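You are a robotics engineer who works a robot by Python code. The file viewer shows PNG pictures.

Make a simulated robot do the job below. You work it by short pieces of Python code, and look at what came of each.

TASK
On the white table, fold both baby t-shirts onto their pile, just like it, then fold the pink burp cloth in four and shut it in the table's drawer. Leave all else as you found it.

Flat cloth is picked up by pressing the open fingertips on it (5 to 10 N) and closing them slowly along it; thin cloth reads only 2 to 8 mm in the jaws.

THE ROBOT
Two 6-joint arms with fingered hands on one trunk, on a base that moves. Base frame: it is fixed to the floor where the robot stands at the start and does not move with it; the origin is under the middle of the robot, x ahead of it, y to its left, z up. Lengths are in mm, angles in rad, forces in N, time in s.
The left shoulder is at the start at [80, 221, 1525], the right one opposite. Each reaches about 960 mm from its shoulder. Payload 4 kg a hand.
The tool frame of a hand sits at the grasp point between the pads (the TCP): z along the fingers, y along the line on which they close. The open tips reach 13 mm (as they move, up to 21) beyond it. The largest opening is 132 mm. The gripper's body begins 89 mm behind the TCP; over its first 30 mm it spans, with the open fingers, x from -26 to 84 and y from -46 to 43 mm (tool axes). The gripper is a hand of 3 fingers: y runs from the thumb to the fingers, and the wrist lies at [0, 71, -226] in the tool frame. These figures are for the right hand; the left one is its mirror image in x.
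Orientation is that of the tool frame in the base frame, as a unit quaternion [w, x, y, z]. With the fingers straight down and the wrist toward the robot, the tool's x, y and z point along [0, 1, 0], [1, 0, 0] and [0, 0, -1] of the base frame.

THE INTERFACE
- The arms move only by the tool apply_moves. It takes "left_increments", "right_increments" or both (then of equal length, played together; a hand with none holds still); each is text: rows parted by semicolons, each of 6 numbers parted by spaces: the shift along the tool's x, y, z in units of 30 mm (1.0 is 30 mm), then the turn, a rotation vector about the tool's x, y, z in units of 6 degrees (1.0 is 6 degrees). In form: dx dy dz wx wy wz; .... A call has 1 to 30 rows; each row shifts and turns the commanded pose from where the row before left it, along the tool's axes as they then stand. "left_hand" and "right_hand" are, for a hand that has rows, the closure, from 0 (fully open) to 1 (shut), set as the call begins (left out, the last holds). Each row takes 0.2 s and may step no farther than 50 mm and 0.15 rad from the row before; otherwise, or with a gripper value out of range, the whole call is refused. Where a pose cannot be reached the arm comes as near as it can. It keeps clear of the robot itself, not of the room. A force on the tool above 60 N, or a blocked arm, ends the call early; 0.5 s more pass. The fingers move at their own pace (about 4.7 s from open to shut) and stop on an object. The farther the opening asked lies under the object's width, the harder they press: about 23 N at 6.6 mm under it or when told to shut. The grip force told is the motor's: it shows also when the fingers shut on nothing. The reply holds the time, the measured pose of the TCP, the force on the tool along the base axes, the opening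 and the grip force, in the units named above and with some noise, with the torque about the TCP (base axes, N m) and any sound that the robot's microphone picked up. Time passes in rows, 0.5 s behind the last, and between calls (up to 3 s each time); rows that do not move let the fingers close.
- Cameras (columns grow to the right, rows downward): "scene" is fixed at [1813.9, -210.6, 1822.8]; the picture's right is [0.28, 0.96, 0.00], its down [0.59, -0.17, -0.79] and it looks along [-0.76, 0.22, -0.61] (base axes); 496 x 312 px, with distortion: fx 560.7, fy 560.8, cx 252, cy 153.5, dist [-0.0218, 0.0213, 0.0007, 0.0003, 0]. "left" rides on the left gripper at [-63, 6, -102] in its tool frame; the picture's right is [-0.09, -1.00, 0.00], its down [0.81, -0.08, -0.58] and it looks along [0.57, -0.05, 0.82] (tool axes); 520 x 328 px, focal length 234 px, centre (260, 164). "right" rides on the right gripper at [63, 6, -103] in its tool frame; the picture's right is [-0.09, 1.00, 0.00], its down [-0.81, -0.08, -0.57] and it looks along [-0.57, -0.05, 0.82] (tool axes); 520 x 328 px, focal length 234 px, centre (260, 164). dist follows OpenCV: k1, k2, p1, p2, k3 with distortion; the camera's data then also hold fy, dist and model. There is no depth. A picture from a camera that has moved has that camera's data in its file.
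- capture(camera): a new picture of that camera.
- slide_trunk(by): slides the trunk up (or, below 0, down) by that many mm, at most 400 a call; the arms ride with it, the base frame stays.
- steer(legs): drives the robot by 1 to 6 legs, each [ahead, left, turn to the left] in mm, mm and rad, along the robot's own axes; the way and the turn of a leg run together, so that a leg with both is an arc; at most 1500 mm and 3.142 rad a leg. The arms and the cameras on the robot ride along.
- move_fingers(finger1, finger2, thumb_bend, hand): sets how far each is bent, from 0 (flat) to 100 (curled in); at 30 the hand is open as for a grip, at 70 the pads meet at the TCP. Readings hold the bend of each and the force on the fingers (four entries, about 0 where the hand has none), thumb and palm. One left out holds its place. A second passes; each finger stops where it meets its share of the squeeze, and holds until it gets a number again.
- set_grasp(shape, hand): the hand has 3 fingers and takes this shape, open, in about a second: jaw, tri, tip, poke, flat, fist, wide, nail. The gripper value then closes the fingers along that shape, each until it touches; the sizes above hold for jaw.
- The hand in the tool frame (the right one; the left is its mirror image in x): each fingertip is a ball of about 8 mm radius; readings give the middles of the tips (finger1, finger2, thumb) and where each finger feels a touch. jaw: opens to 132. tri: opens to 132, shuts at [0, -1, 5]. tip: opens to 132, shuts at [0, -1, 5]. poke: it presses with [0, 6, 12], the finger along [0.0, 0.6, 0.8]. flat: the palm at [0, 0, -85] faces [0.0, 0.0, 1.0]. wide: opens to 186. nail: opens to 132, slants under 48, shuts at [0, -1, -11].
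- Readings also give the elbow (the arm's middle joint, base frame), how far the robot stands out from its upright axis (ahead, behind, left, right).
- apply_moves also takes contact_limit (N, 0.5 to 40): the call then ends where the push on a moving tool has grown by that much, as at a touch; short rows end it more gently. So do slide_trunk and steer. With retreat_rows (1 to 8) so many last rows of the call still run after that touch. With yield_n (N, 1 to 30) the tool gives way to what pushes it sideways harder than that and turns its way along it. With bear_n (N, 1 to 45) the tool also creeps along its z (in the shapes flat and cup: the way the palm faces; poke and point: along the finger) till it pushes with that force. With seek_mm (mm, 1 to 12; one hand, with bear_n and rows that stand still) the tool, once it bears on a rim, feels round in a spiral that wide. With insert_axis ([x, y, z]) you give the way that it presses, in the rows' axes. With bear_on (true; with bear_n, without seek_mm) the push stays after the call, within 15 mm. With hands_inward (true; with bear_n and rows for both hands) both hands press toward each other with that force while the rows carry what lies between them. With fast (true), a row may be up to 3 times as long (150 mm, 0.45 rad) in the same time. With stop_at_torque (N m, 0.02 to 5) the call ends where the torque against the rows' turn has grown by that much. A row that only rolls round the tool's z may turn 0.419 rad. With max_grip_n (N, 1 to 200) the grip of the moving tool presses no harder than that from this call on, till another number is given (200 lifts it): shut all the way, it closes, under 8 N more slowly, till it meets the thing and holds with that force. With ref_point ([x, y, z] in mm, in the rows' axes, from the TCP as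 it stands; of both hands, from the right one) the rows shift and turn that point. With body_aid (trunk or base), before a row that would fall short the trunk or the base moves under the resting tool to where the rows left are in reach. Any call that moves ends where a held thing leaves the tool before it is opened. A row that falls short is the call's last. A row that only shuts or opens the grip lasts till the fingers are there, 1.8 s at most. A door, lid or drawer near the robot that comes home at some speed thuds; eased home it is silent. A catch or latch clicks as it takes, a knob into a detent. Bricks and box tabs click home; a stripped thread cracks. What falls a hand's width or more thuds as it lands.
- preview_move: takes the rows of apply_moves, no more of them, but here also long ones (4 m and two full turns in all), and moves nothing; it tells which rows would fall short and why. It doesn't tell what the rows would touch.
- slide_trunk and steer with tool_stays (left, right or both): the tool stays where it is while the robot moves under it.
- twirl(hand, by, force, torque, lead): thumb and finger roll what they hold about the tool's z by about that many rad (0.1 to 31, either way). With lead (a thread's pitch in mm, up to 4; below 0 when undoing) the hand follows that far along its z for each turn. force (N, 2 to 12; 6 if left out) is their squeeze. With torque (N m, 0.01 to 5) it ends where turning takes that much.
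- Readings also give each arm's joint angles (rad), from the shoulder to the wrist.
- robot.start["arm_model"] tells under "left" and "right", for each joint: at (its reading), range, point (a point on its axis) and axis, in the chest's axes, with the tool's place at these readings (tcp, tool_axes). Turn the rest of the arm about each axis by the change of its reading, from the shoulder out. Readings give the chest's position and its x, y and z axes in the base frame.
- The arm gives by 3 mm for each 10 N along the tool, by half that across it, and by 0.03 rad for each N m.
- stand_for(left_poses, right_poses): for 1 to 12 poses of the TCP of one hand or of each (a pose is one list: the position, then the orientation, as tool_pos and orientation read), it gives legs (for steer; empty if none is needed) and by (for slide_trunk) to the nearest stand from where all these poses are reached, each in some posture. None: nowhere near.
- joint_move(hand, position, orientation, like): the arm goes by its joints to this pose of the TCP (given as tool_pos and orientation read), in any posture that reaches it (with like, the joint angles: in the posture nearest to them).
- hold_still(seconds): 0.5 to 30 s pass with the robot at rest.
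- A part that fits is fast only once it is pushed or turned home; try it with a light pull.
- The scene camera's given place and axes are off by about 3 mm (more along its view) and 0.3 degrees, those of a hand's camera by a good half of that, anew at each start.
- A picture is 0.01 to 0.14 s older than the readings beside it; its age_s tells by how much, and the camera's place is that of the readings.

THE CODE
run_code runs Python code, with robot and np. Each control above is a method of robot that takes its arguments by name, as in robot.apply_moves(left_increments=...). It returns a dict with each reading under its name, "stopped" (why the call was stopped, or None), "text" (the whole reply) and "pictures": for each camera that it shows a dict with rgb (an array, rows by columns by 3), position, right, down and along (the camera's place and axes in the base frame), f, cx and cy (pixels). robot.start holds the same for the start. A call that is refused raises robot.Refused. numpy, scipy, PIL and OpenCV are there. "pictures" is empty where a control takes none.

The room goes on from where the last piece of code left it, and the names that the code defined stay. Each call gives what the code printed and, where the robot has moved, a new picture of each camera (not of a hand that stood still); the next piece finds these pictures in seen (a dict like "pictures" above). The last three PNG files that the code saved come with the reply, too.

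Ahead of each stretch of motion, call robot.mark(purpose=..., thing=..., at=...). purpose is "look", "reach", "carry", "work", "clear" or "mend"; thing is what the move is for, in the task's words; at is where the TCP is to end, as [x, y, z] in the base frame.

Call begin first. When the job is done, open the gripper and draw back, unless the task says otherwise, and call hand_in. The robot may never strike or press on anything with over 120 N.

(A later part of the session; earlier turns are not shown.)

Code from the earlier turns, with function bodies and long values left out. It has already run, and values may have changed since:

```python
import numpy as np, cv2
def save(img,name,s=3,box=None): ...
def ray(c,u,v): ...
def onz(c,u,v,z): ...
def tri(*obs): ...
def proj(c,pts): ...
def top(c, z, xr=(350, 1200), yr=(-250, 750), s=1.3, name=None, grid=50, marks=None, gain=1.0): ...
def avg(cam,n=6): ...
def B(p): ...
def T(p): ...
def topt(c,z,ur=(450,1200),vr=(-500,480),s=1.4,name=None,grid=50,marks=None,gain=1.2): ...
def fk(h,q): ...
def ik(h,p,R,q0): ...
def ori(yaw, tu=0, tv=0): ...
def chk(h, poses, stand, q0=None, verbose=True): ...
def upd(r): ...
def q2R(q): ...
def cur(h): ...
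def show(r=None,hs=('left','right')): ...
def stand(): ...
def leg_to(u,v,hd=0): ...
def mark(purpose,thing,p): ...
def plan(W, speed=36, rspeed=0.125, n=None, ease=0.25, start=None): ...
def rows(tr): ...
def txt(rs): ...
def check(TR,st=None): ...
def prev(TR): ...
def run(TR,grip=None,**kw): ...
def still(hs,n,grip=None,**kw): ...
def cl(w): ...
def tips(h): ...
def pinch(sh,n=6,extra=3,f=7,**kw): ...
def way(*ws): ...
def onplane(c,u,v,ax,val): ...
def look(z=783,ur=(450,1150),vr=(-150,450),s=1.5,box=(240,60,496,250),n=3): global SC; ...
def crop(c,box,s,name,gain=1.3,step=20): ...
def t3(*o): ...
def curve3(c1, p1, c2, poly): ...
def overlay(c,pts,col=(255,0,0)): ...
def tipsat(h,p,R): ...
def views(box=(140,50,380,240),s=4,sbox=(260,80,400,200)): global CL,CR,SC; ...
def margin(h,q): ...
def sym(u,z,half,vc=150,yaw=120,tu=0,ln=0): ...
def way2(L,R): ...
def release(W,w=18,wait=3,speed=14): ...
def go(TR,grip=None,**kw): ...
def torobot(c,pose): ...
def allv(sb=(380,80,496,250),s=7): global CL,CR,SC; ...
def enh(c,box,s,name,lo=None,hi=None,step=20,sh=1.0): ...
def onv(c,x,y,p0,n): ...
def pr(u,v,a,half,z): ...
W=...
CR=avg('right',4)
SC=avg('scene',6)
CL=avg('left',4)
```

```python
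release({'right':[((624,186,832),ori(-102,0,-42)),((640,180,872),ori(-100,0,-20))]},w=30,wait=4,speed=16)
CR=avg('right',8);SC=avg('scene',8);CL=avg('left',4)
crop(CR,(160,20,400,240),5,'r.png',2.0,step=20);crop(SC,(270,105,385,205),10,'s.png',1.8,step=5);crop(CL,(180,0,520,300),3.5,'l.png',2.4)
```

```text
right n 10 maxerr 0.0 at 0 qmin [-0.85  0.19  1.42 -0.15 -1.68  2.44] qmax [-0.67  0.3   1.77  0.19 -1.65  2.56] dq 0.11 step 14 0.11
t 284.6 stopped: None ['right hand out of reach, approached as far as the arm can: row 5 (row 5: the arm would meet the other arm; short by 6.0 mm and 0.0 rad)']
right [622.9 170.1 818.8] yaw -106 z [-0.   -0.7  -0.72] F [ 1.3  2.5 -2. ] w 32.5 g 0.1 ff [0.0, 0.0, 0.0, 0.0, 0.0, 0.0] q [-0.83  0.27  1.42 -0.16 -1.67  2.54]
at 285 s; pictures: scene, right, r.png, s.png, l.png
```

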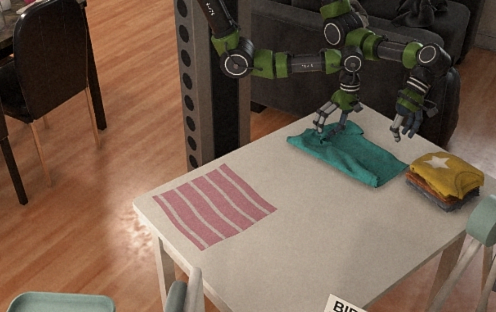

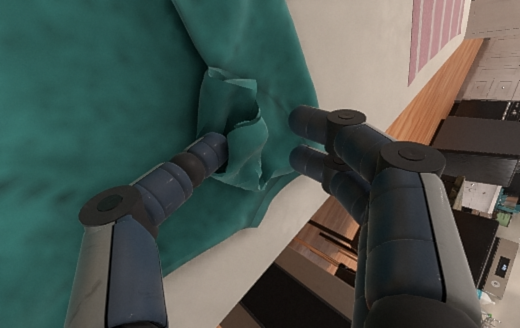

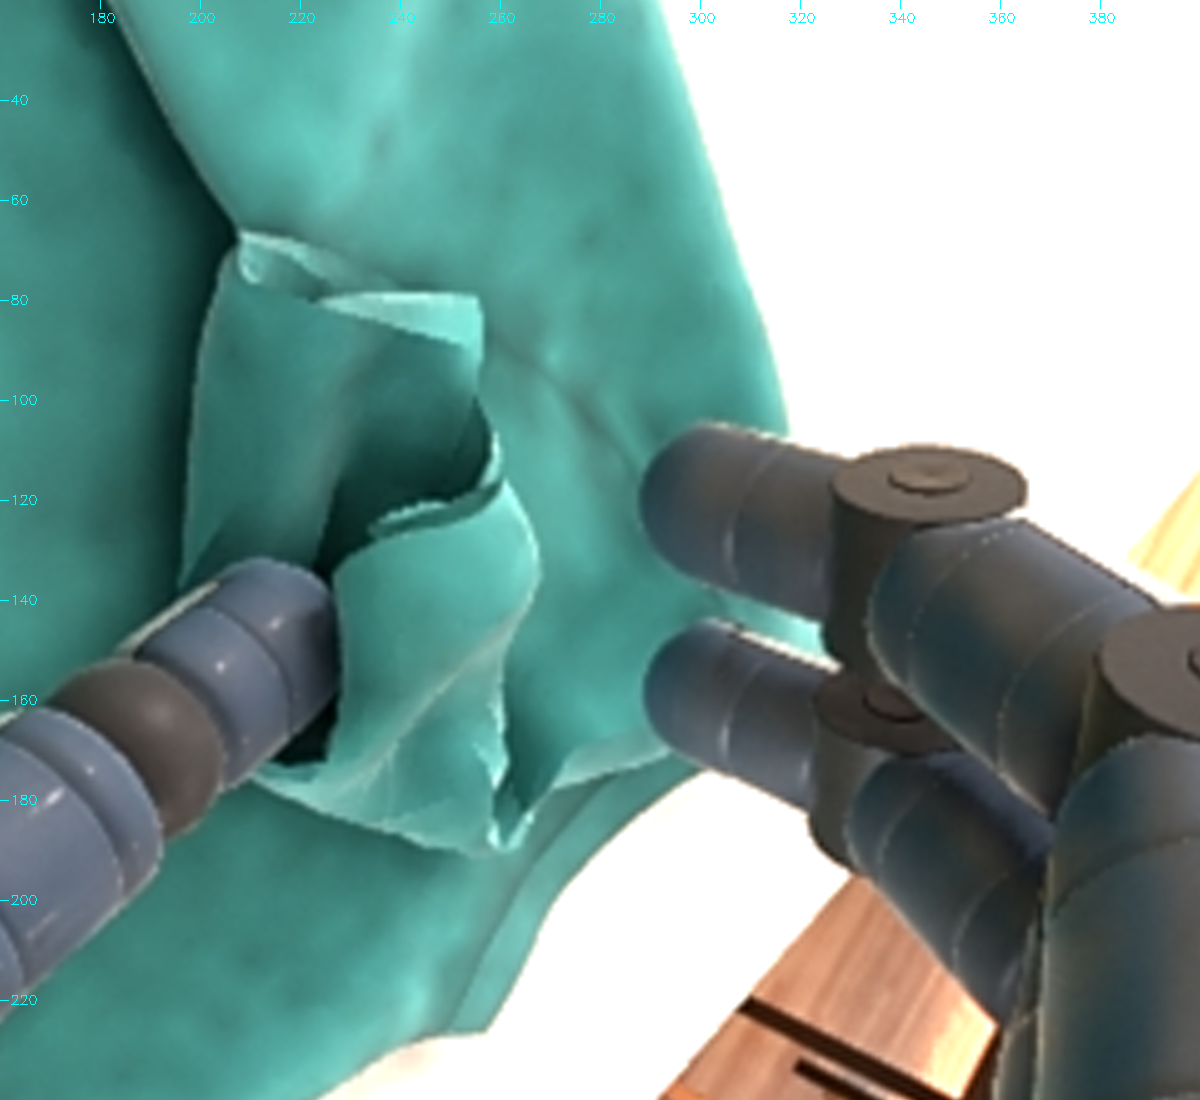

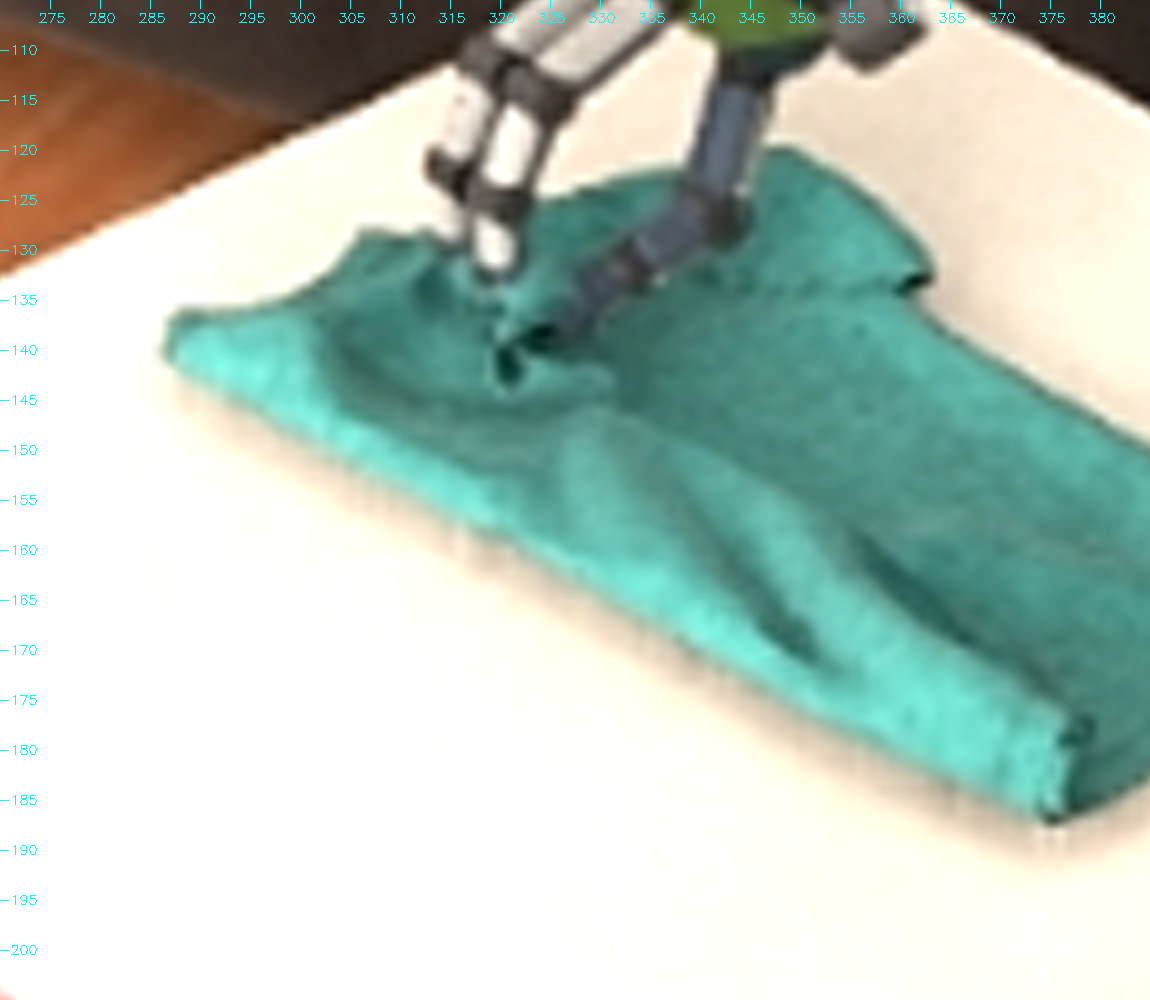

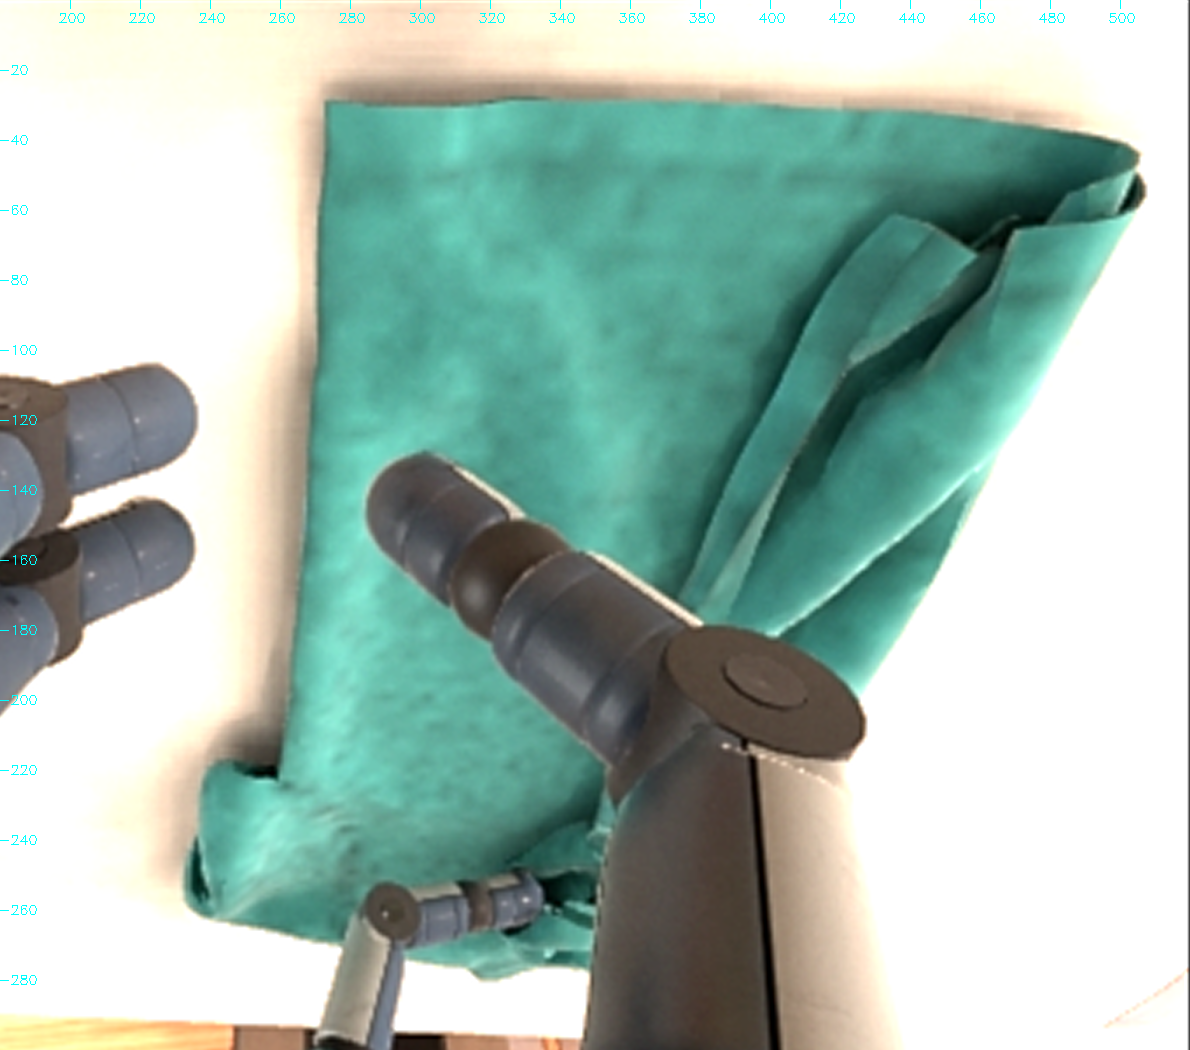

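```python
mark('mend','teal baby t-shirt: turned-back right cuff',(622,168,858))
W=way2([((826,296,872),ori(90)),((822,305,880),ori(90)),((780,320,888),ori(90,0,-6)),((675,275,888),ori(90,0,-10)),((622,170,862),ori(90))],
       [((625,185,828),ori(-102,0,-35)),((636,182,868),ori(-100,0,-14)),((705,105,890),ori(-96)),((800,55,890),ori(-92)),((835,30,885),ori(-90))])
go(plan(W,speed=30),{'left':cl(30),'right':cl(26)})
CR=avg('right',6);SC=avg('scene',8);CL=avg('left',8)
crop(CL,(170,40,390,220),5.5,'l.png',3.0,step=10);crop(SC,(280,110,350,165),15,'s.png',1.8,step=5);crop(CR,(60,0,400,328),3.4,'r.png',1.8)
print(np.round(tips('left')))
```

```text
left n 20 maxerr 0.0 at 10 qmin [-0.34 -0.04  1.33  0.65 -1.88  1.71] qmax [ 0.11  0.46  2.    0.92 -1.64  2.07] dq 0.11 step 33 0.04
right n 20 maxerr 0.0 at 18 qmin [-0.84  0.13  1.32 -0.15 -1.72  1.79] qmax [-0.08  0.49  1.86  0.7  -1.6   2.55] dq 0.12 step 36 0.12
t 289.9 stopped: None []
left [622.2 169.1 860.9] yaw 90 z [ 0.  0. -1.] F [-0.2 -0.2 -0.7] w 30.8 g 0.0 ff [0.0, 0.0, 0.0, 0.1, 0.0, 0.1] q [-0.35 -0.03  1.97  0.65 -1.64  2.06]
right [835.1  31.3 885.7] yaw -90 z [-0.  0. -1.] F [ 0.3 -0.   0.1] w 26.9 g 0.0 ff [0.0, 0.0, 0.0, 0.1, 0.0, 0.1] q [-0.07  0.5   1.33  0.7  -1.72  1.79]
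[[634. 192. 856.]
 [610. 192. 856.]
 [622. 145. 857.]]
at 290 s; pictures: scene, right, left, l.png, s.png, r.png
```

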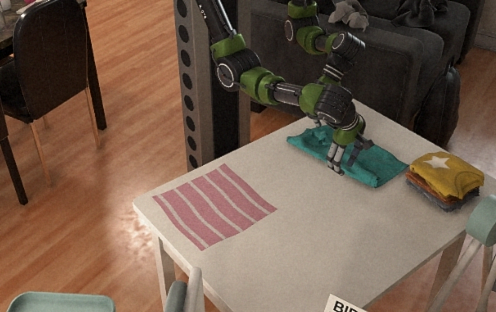

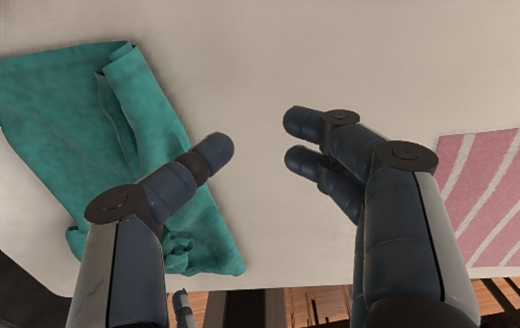

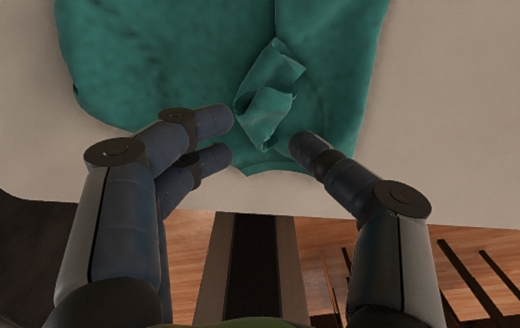

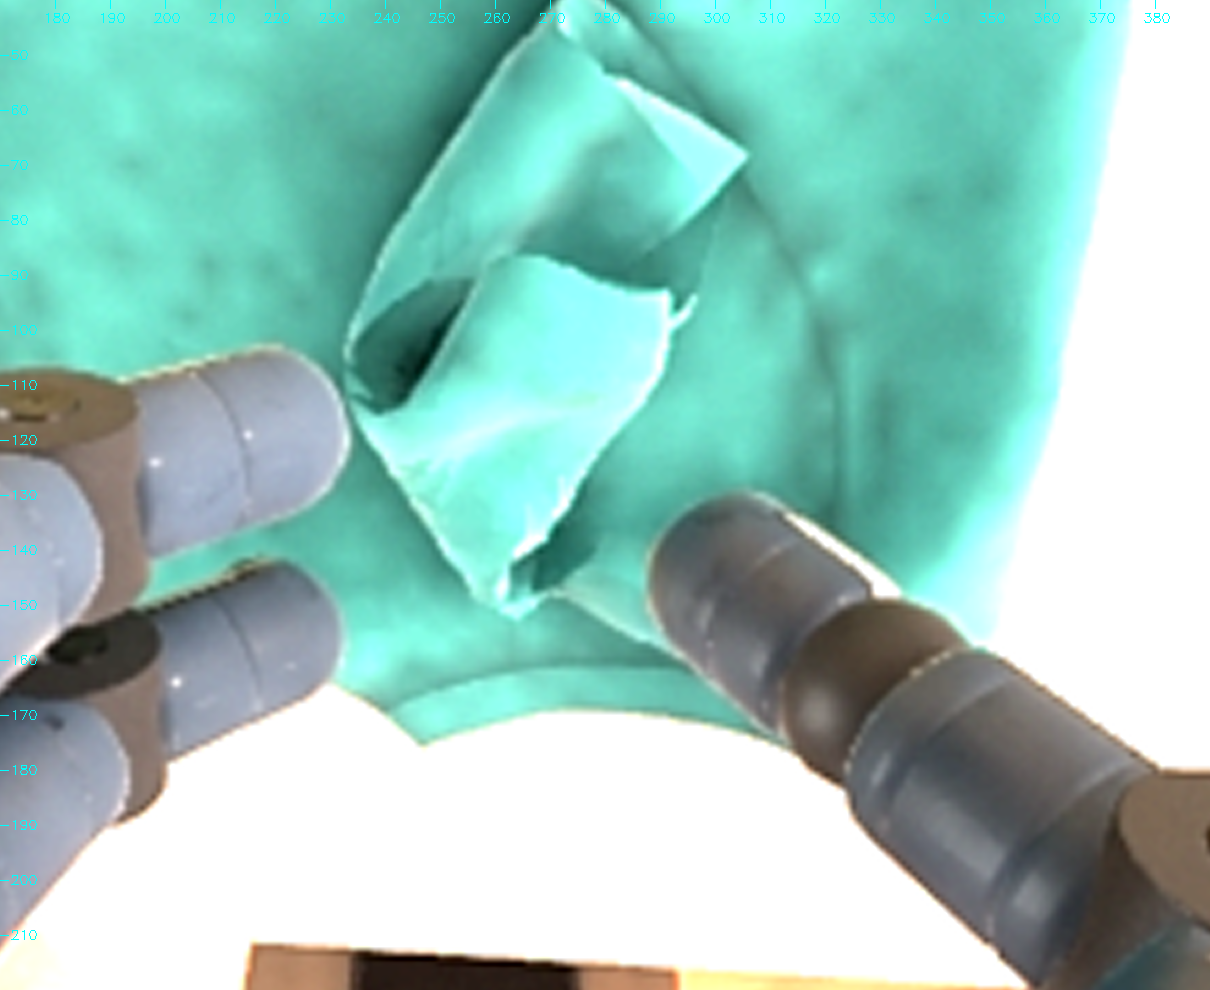

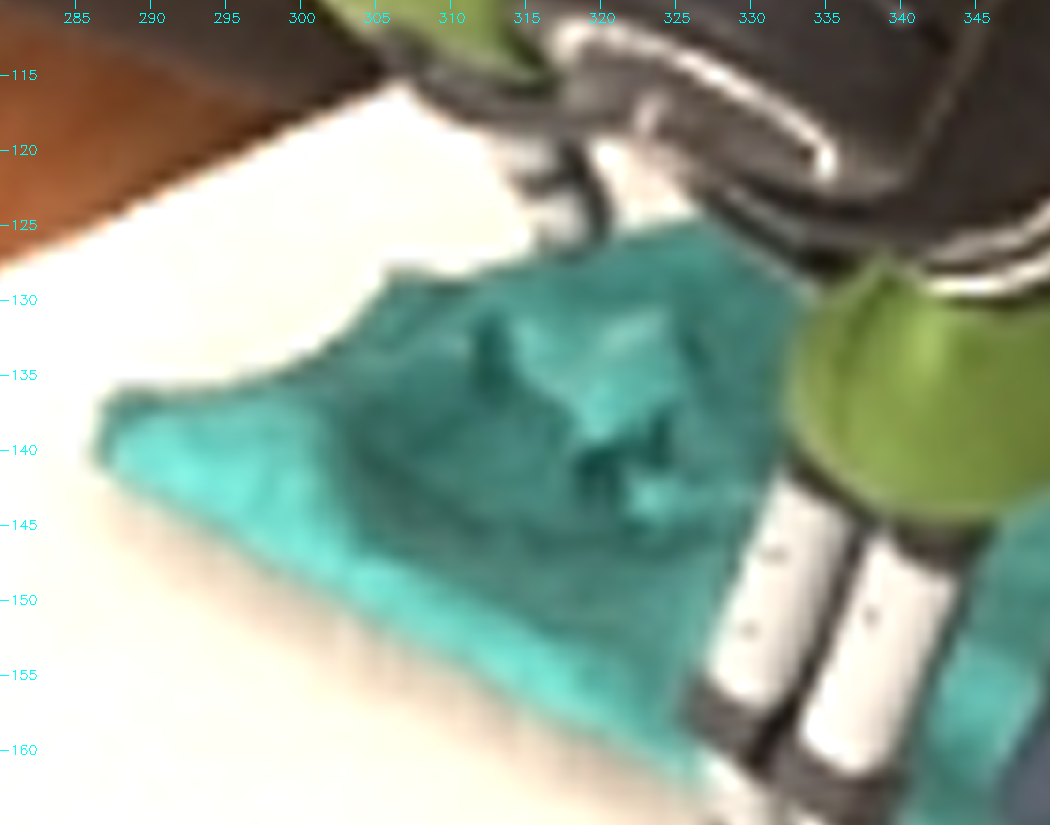

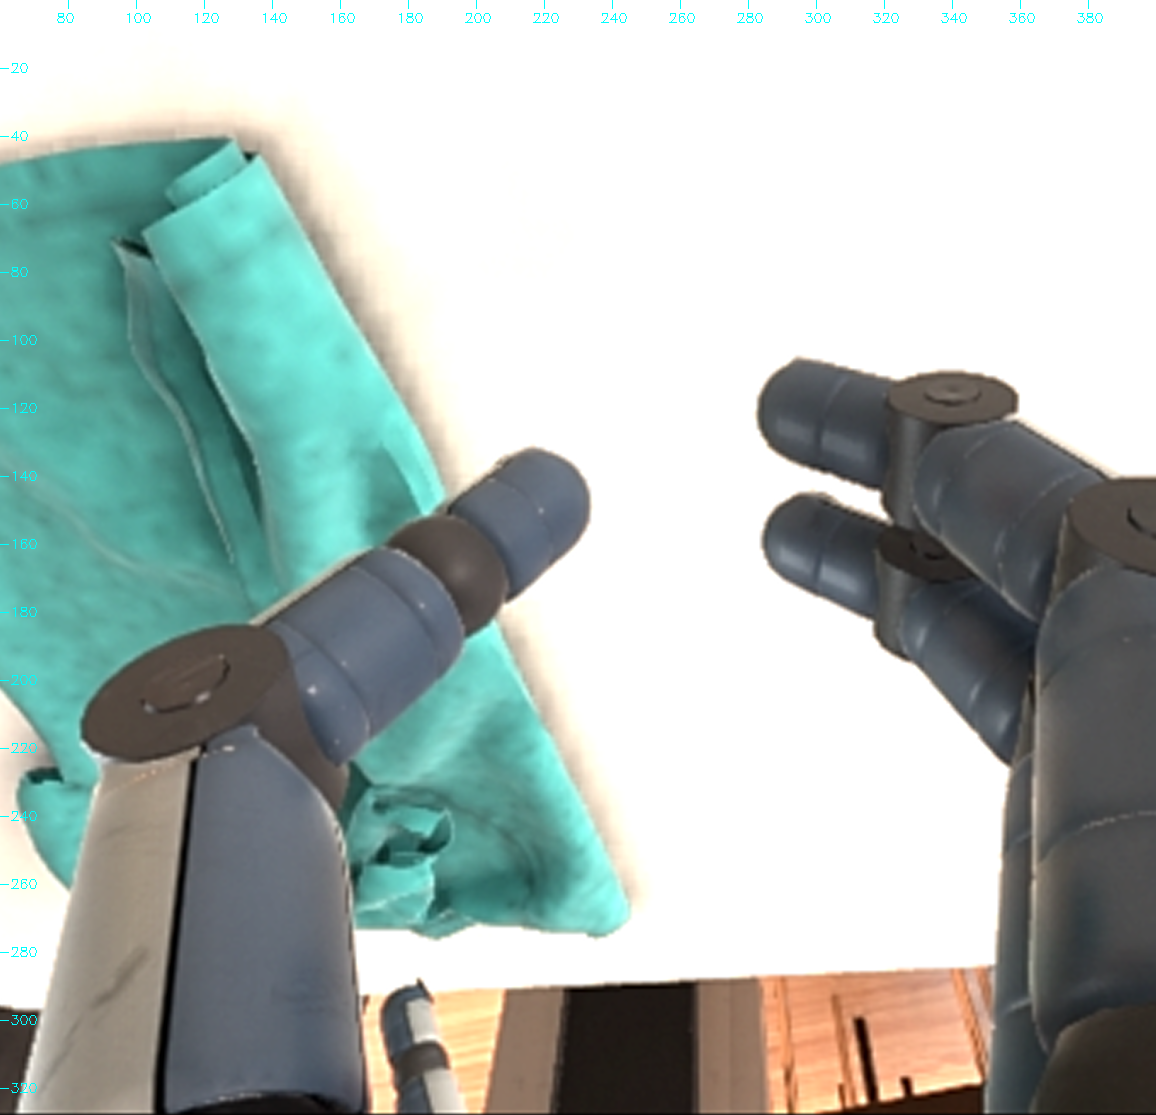

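```python
print('a',t3((CL,265,87),(CR,165,254)),t3((CL,292,93),(CR,186,253),(SC,319.5,139.5)))
print('lower corner',t3((CL,305,68),(CR,184,238),(SC,323,145)))
print('base',t3((CL,236,114),(SC,324,131)),t3((CL,262,150),(CR,184,272),(SC,314,131)))
print('roll end',t3((CL,274,41),(CR,168,232)))
crop(CR,(150,220,230,285),14,'r.png',1.8,step=5);topt(CL,812,(570,700),(100,230),7,'top.png',grid=10,gain=2.4)
```

```text
a (array([640., 169., 809.]), [2.4, 2.4]) (array([632., 147., 801.]), [1.7, 1.4, 2.0])
lower corner (array([651., 143., 794.]), [3.0, 4.1, 1.7])
base (array([614., 184., 804.]), [2.6, 2.6]) (array([586., 164., 801.]), [0.7, 0.4, 1.1])
roll end (array([664., 164., 793.]), [0.7, 0.7])
at 290 s; pictures: r.png, top.png
```

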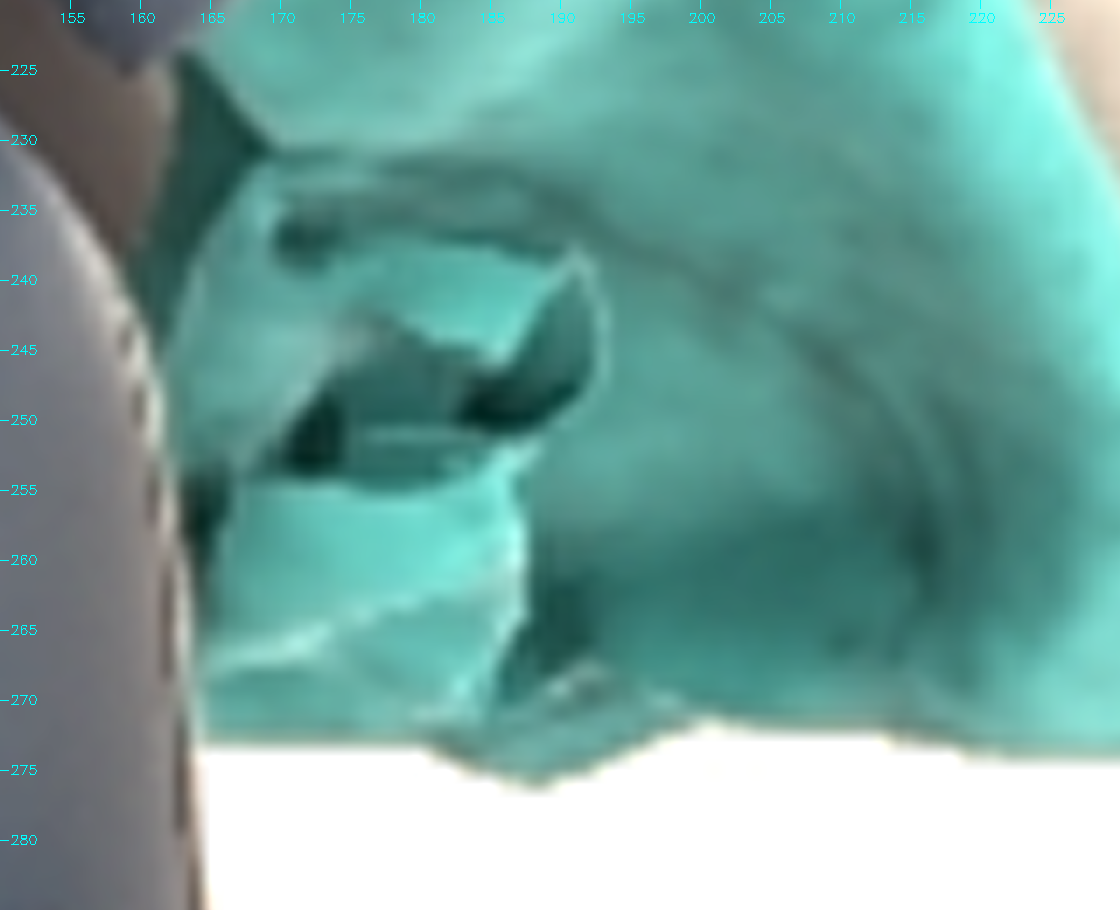

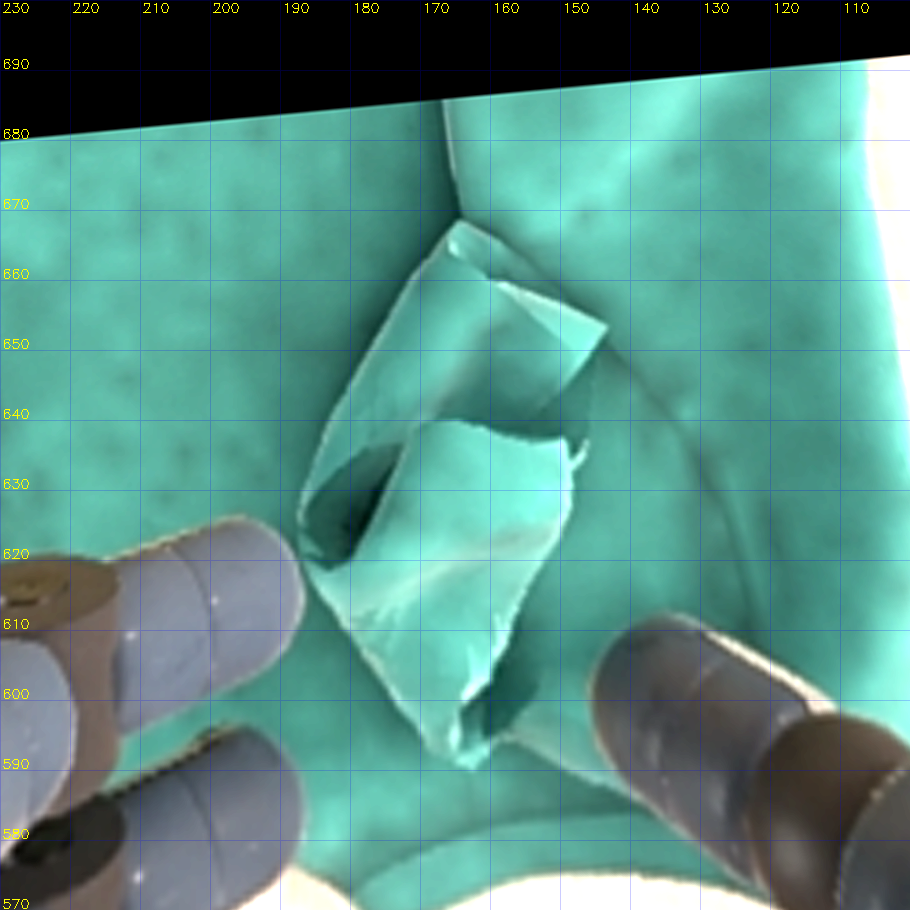

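```python
R0=ori(90,0,10)
go(plan({'left':[((629,160,810),R0)]},speed=18))
p,R=cur('left');d=R0@np.array([0,9,0])
run({'left':[(p,R)]+[(p+d*min(1,i/6),R) for i in range(1,9)]},1.0)
go(plan({'left':[((624,166,835),ori(90,0,4)),((620,150,868),ori(90,0,0))]},speed=14))
CR=avg('right',6);SC=avg('scene',8);CL=avg('left',6)
crop(CL,(150,20,390,240),5,'l.png',2.6,step=10);crop(SC,(275,105,350,165),15,'s.png',1.8,step=5);crop(CR,(110,180,270,328),7,'r.png',1.8)
```

```text
left n 4 maxerr 0.0 at 0 qmin [-0.46 -0.04  1.8   0.47 -1.64  2.06] qmax [-0.35  0.01  1.97  0.65 -1.56  2.09] dq 0.06 step 16 0.05
t 291.3 stopped: None []
left [628.8 160.  810.1] yaw 90 z [-0.    0.17 -0.98] F [-0.4 -0.8 -0.9] w 30.8 g 0.0 ff [0.0, 0.0, 0.0, 0.0, 0.1, 0.0] q [-0.46  0.02  1.79  0.46 -1.56  2.09]
t 293.5 stopped: None []
left [629.  169.4 811.9] yaw 90 z [-0.    0.17 -0.98] F [-0.1 -0.8 -1.2] w 0.0 g 22.8 ff [0.0, 0.1, 0.0, 0.0, 0.0, 0.0] q [-0.44  0.01  1.81  0.47 -1.58  2.07]
left n 6 maxerr 0.0 at 5 qmin [-0.44 -0.03  1.81  0.47 -1.63  2.06] qmax [-0.39  0.    1.97  0.64 -1.57  2.12] dq 0.05 step 12 0.05
t 295.2 stopped: None []
left [619.5 150.4 867.7] yaw 90 z [ 0.    0.01 -1.  ] F [-0.3 -0.4 -0.8] w 0.0 g 22.7 ff [0.1, 0.0, 0.0, 0.1, 0.0, 0.0] q [-0.4  -0.01  1.97  0.63 -1.63  2.12]
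at 295 s; pictures: scene, left, l.png, s.png, r.png
```

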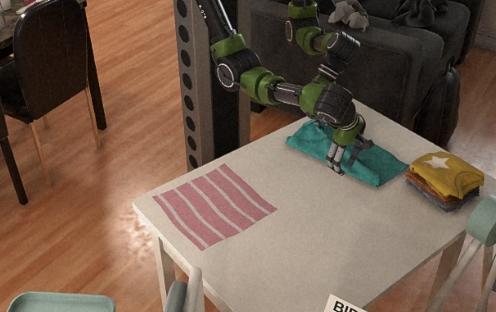

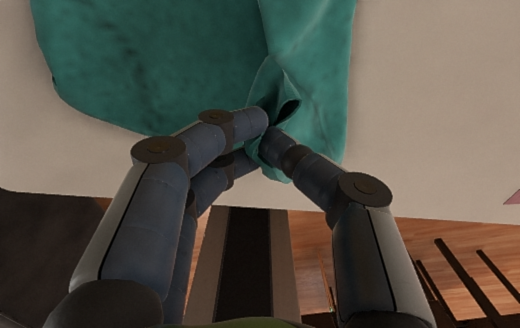

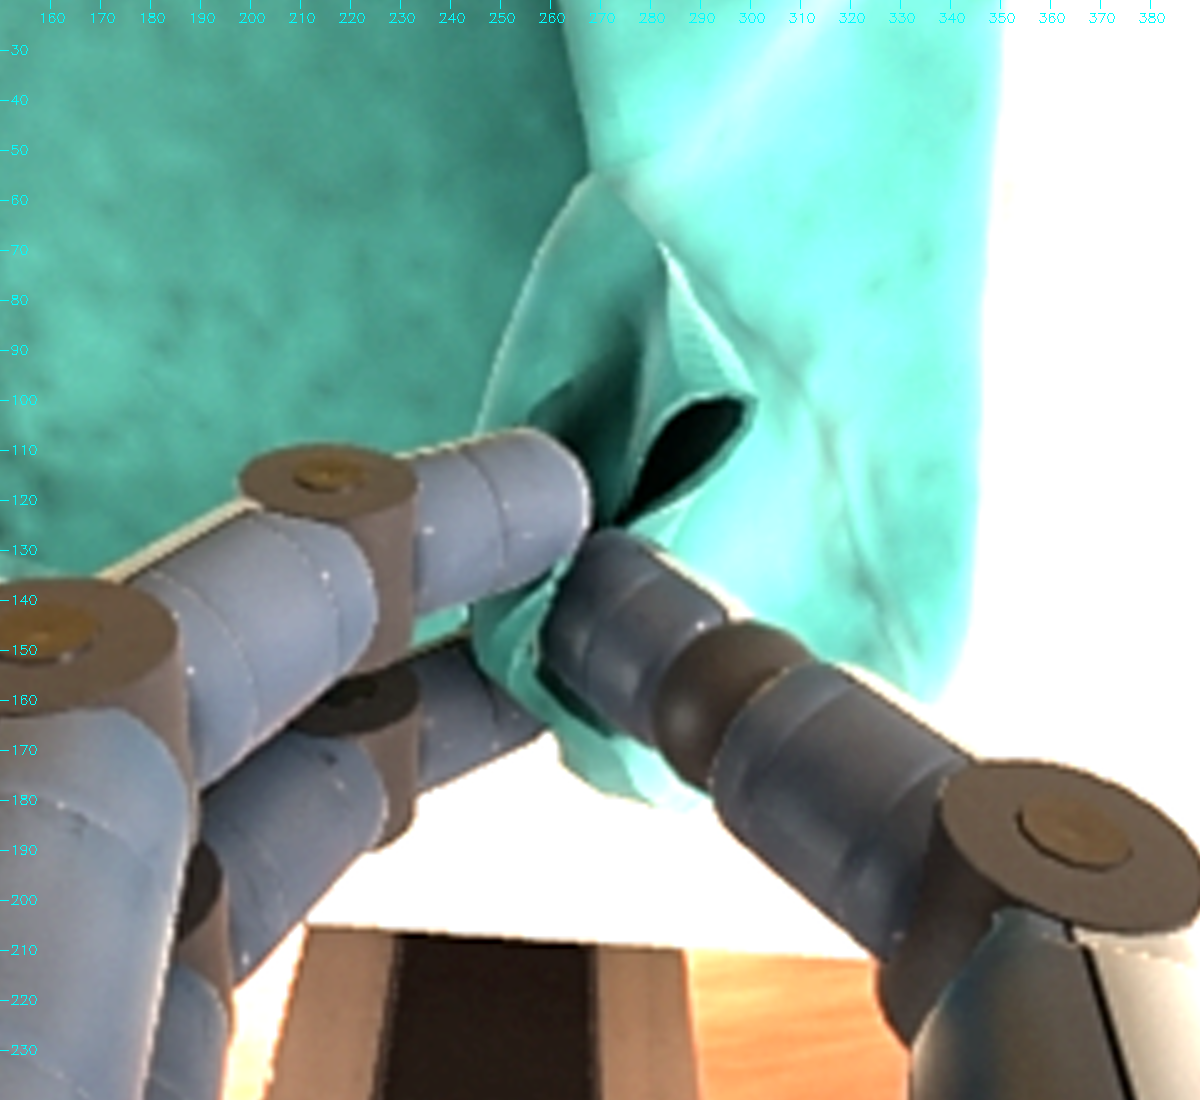

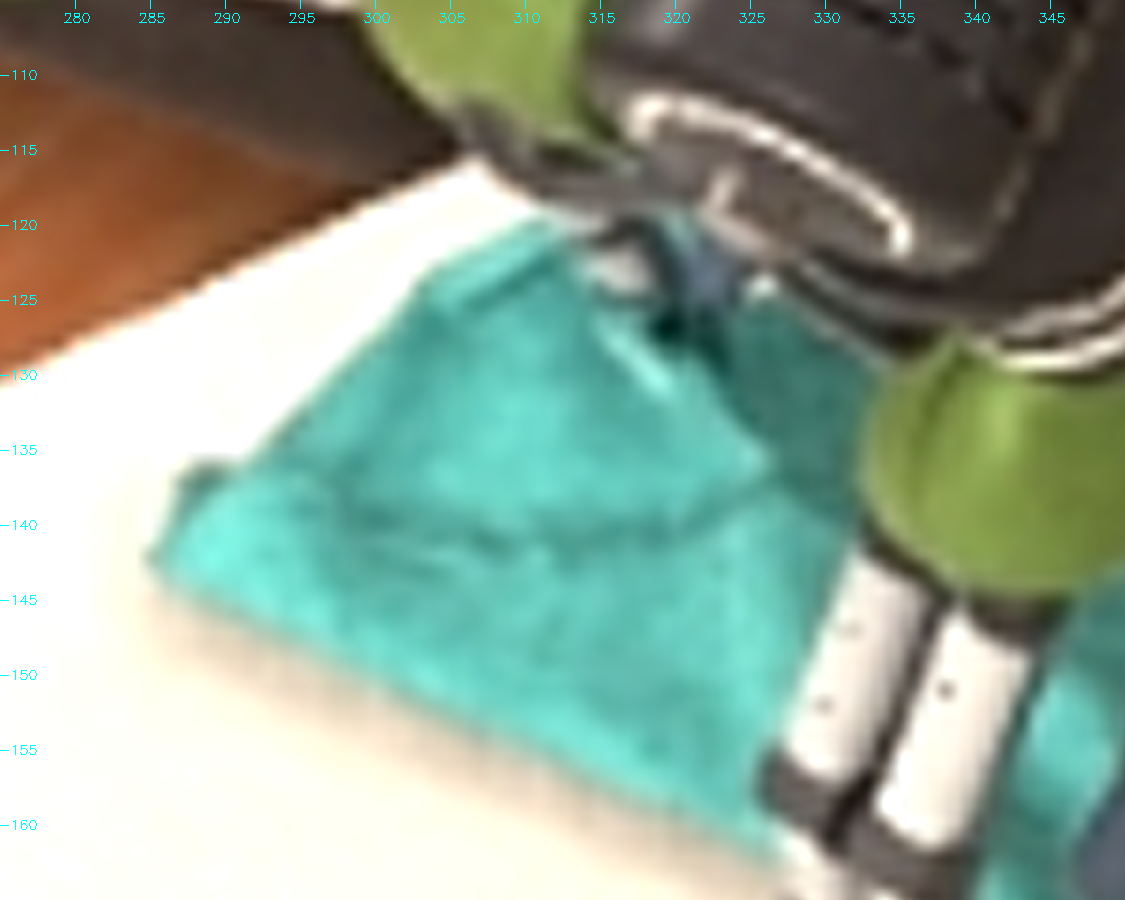

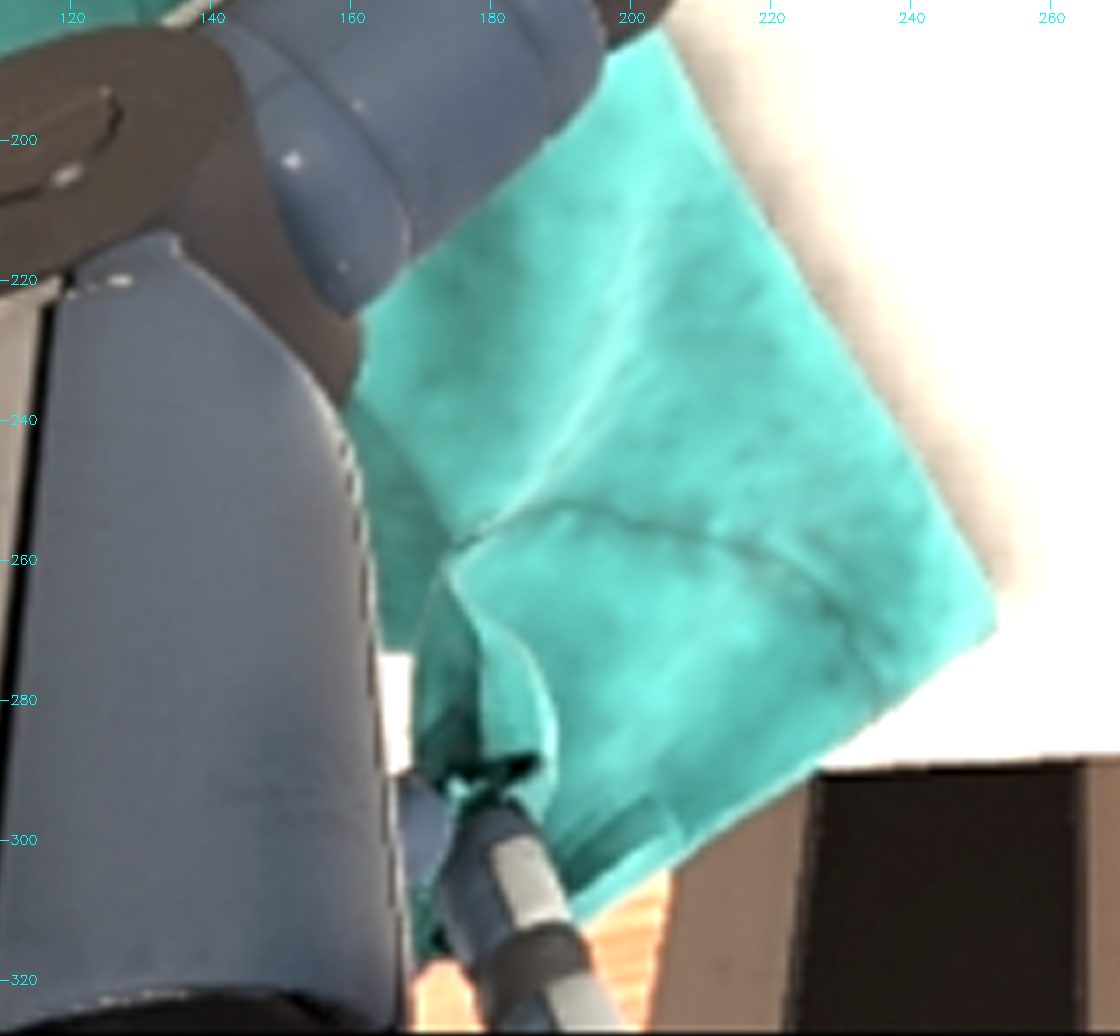

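```python
mark('mend','teal baby t-shirt: open the right side again',(628,-36,810))
W=way2([((620,95,888),ori(90,0,0)),((622,32,870),ori(90,0,0)),((626,-16,834),ori(90,0,0)),((628,-36,810),ori(90,0,0))],
       [((838,22,885),ori(-90)),((842,10,880),ori(-90)),((845,4,870),ori(-90)),((846,4,860),ori(-90))])
go(plan(W,speed=22))
CR=avg('right',4);SC=avg('scene',6);CL=avg('left',4)
crop(CL,(0,0,400,240),3,'l.png',2.2,step=20);crop(SC,(255,105,415,215),7.5,'s.png',1.6,step=10);crop(CR,(0,0,400,328),3,'r.png',1.6)
```

```text
left n 13 maxerr 0.0 at 4 qmin [-0.76 -0.02  1.47  0.52 -1.63  2.12] qmax [-0.4   0.25  1.98  0.63 -1.24  2.31] dq 0.07 step 21 0.00
right n 13 maxerr 0.0 at 0 qmin [-0.08  0.5   1.21  0.7  -1.72  1.69] qmax [-0.03  0.52  1.32  0.71 -1.68  1.79] dq 0.01 step 5 0.00
t 299.2 stopped: None []
left [628.3 -36.  811.1] yaw 90 z [-0.   -0.01 -1.  ] F [-0.1 -0.9 -0.2] w 0.0 g 23.0 ff [0.1, 0.0, 0.0, 0.0, 0.1, 0.1] q [-0.75  0.25  1.48  0.52 -1.25  2.28]
right [845.8   3.  859.6] yaw -90 z [-0.  0. -1.] F [-0.3 -0.2  0.2] w 26.9 g 0.0 ff [0.1, 0.0, 0.0, 0.0, 0.1, 0.1] q [-0.02  0.52  1.22  0.7  -1.68  1.69]
at 299 s; pictures: scene, right, left, l.png, s.png, r.png
```

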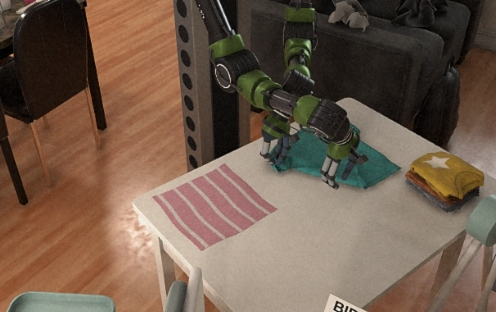

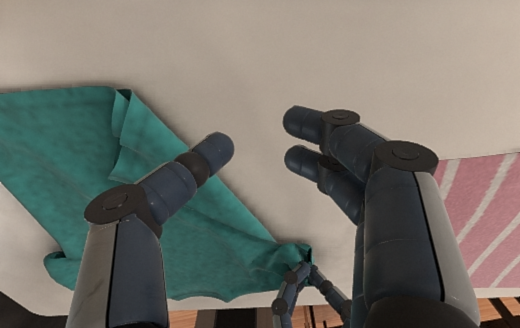

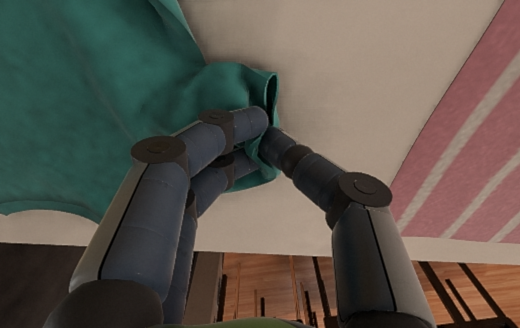

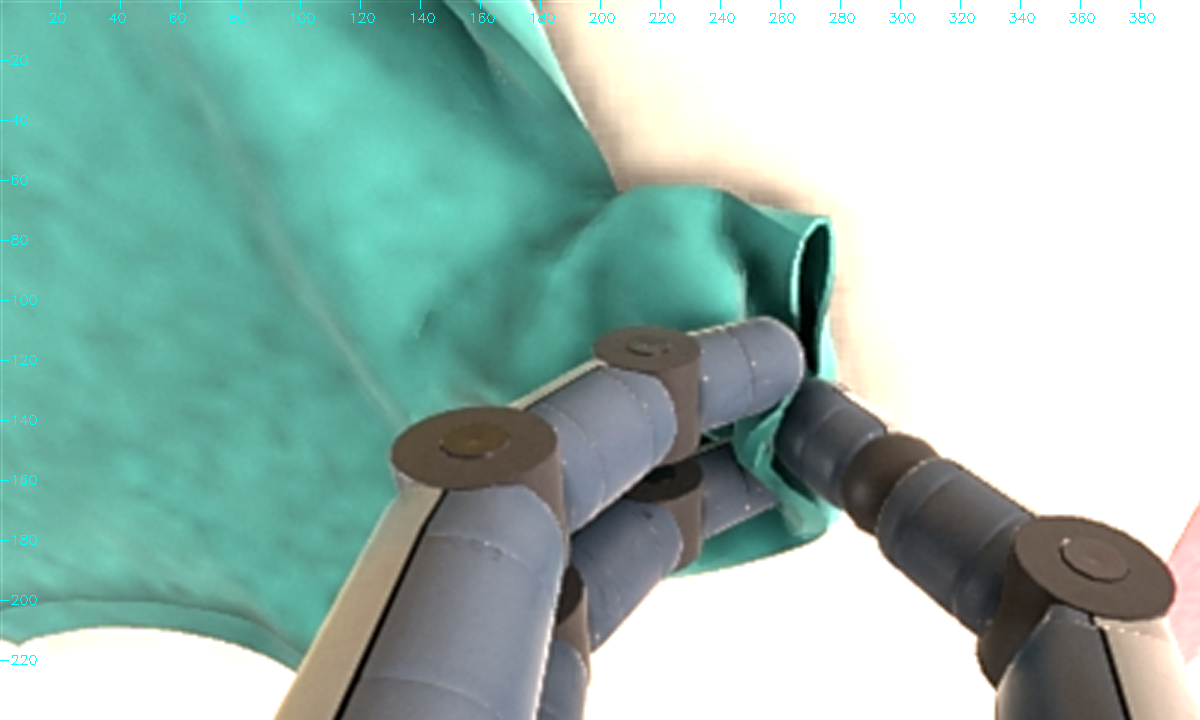

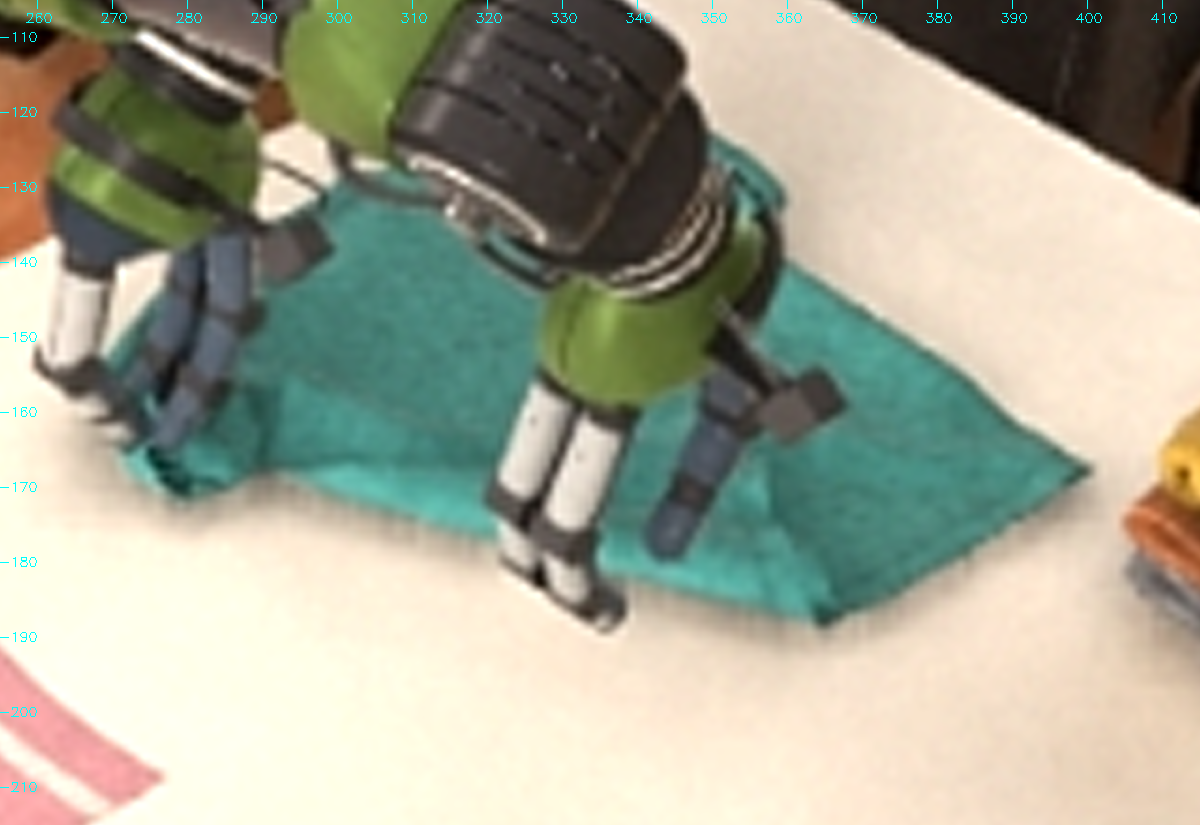

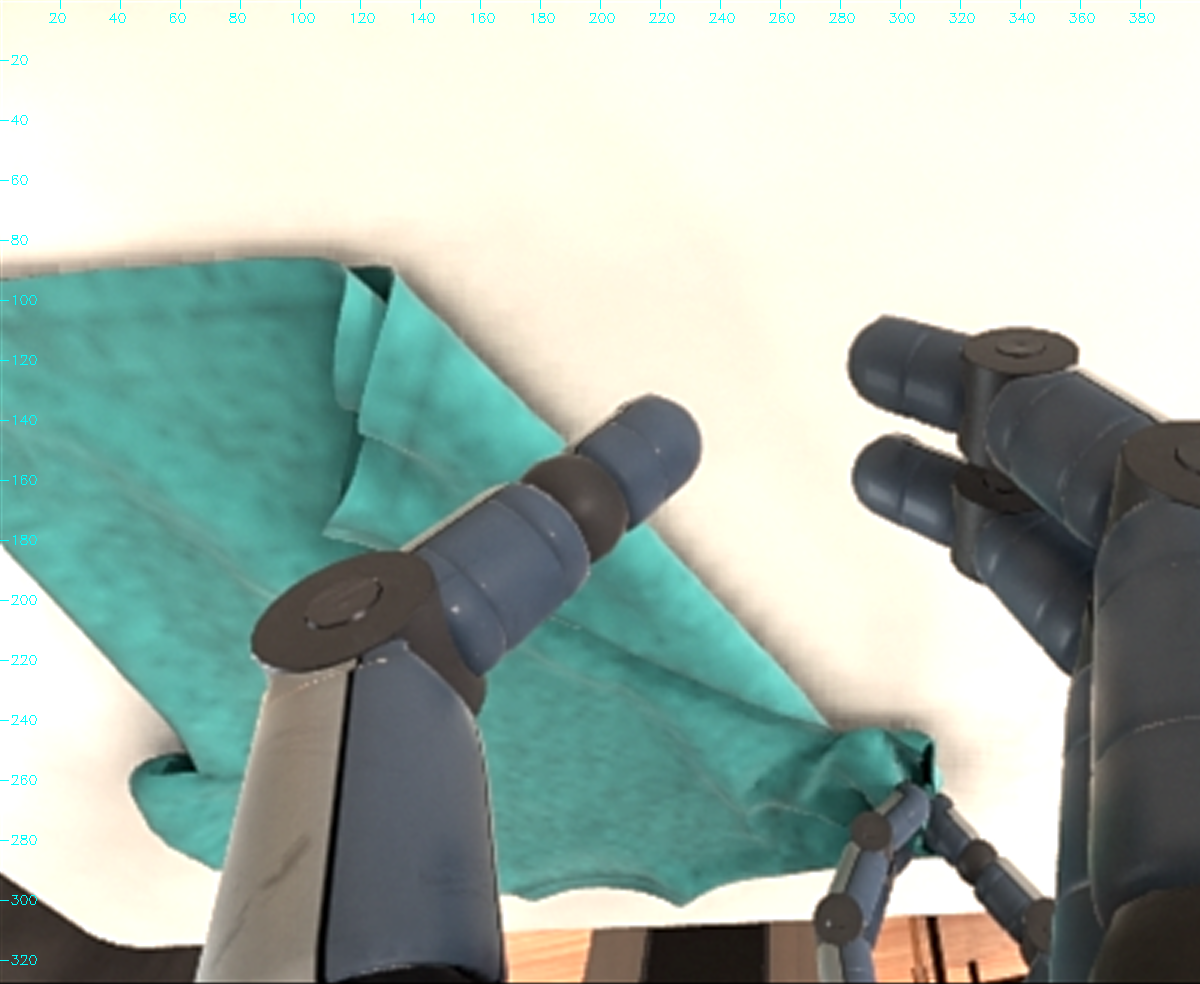

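```python
CR=avg('right',10);SC=avg('scene',12)
topt(CR,792,(500,900),(-60,320),2.8,'r.png',grid=20,gain=1.6);topt(SC,790,(500,900),(-60,320),2.8,'top.png',grid=20,gain=1.6);crop(SC,(335,150,405,195),15,'s.png',1.8,step=5)
print('hem fold',t3((CR,131,89),(SC,364.5,188.5)),'corner',t3((CR,108,178),(SC,356,163)),'kink',t3((CR,120,143),(SC,358,175)))
```

```text
hem fold (array([860., 102., 781.]), [0.0, 0.0]) corner (array([838.,  81., 867.]), [2.8, 2.8]) kink (array([822., 116., 798.]), [2.2, 2.2])
at 299 s; pictures: r.png, top.png, s.png
```

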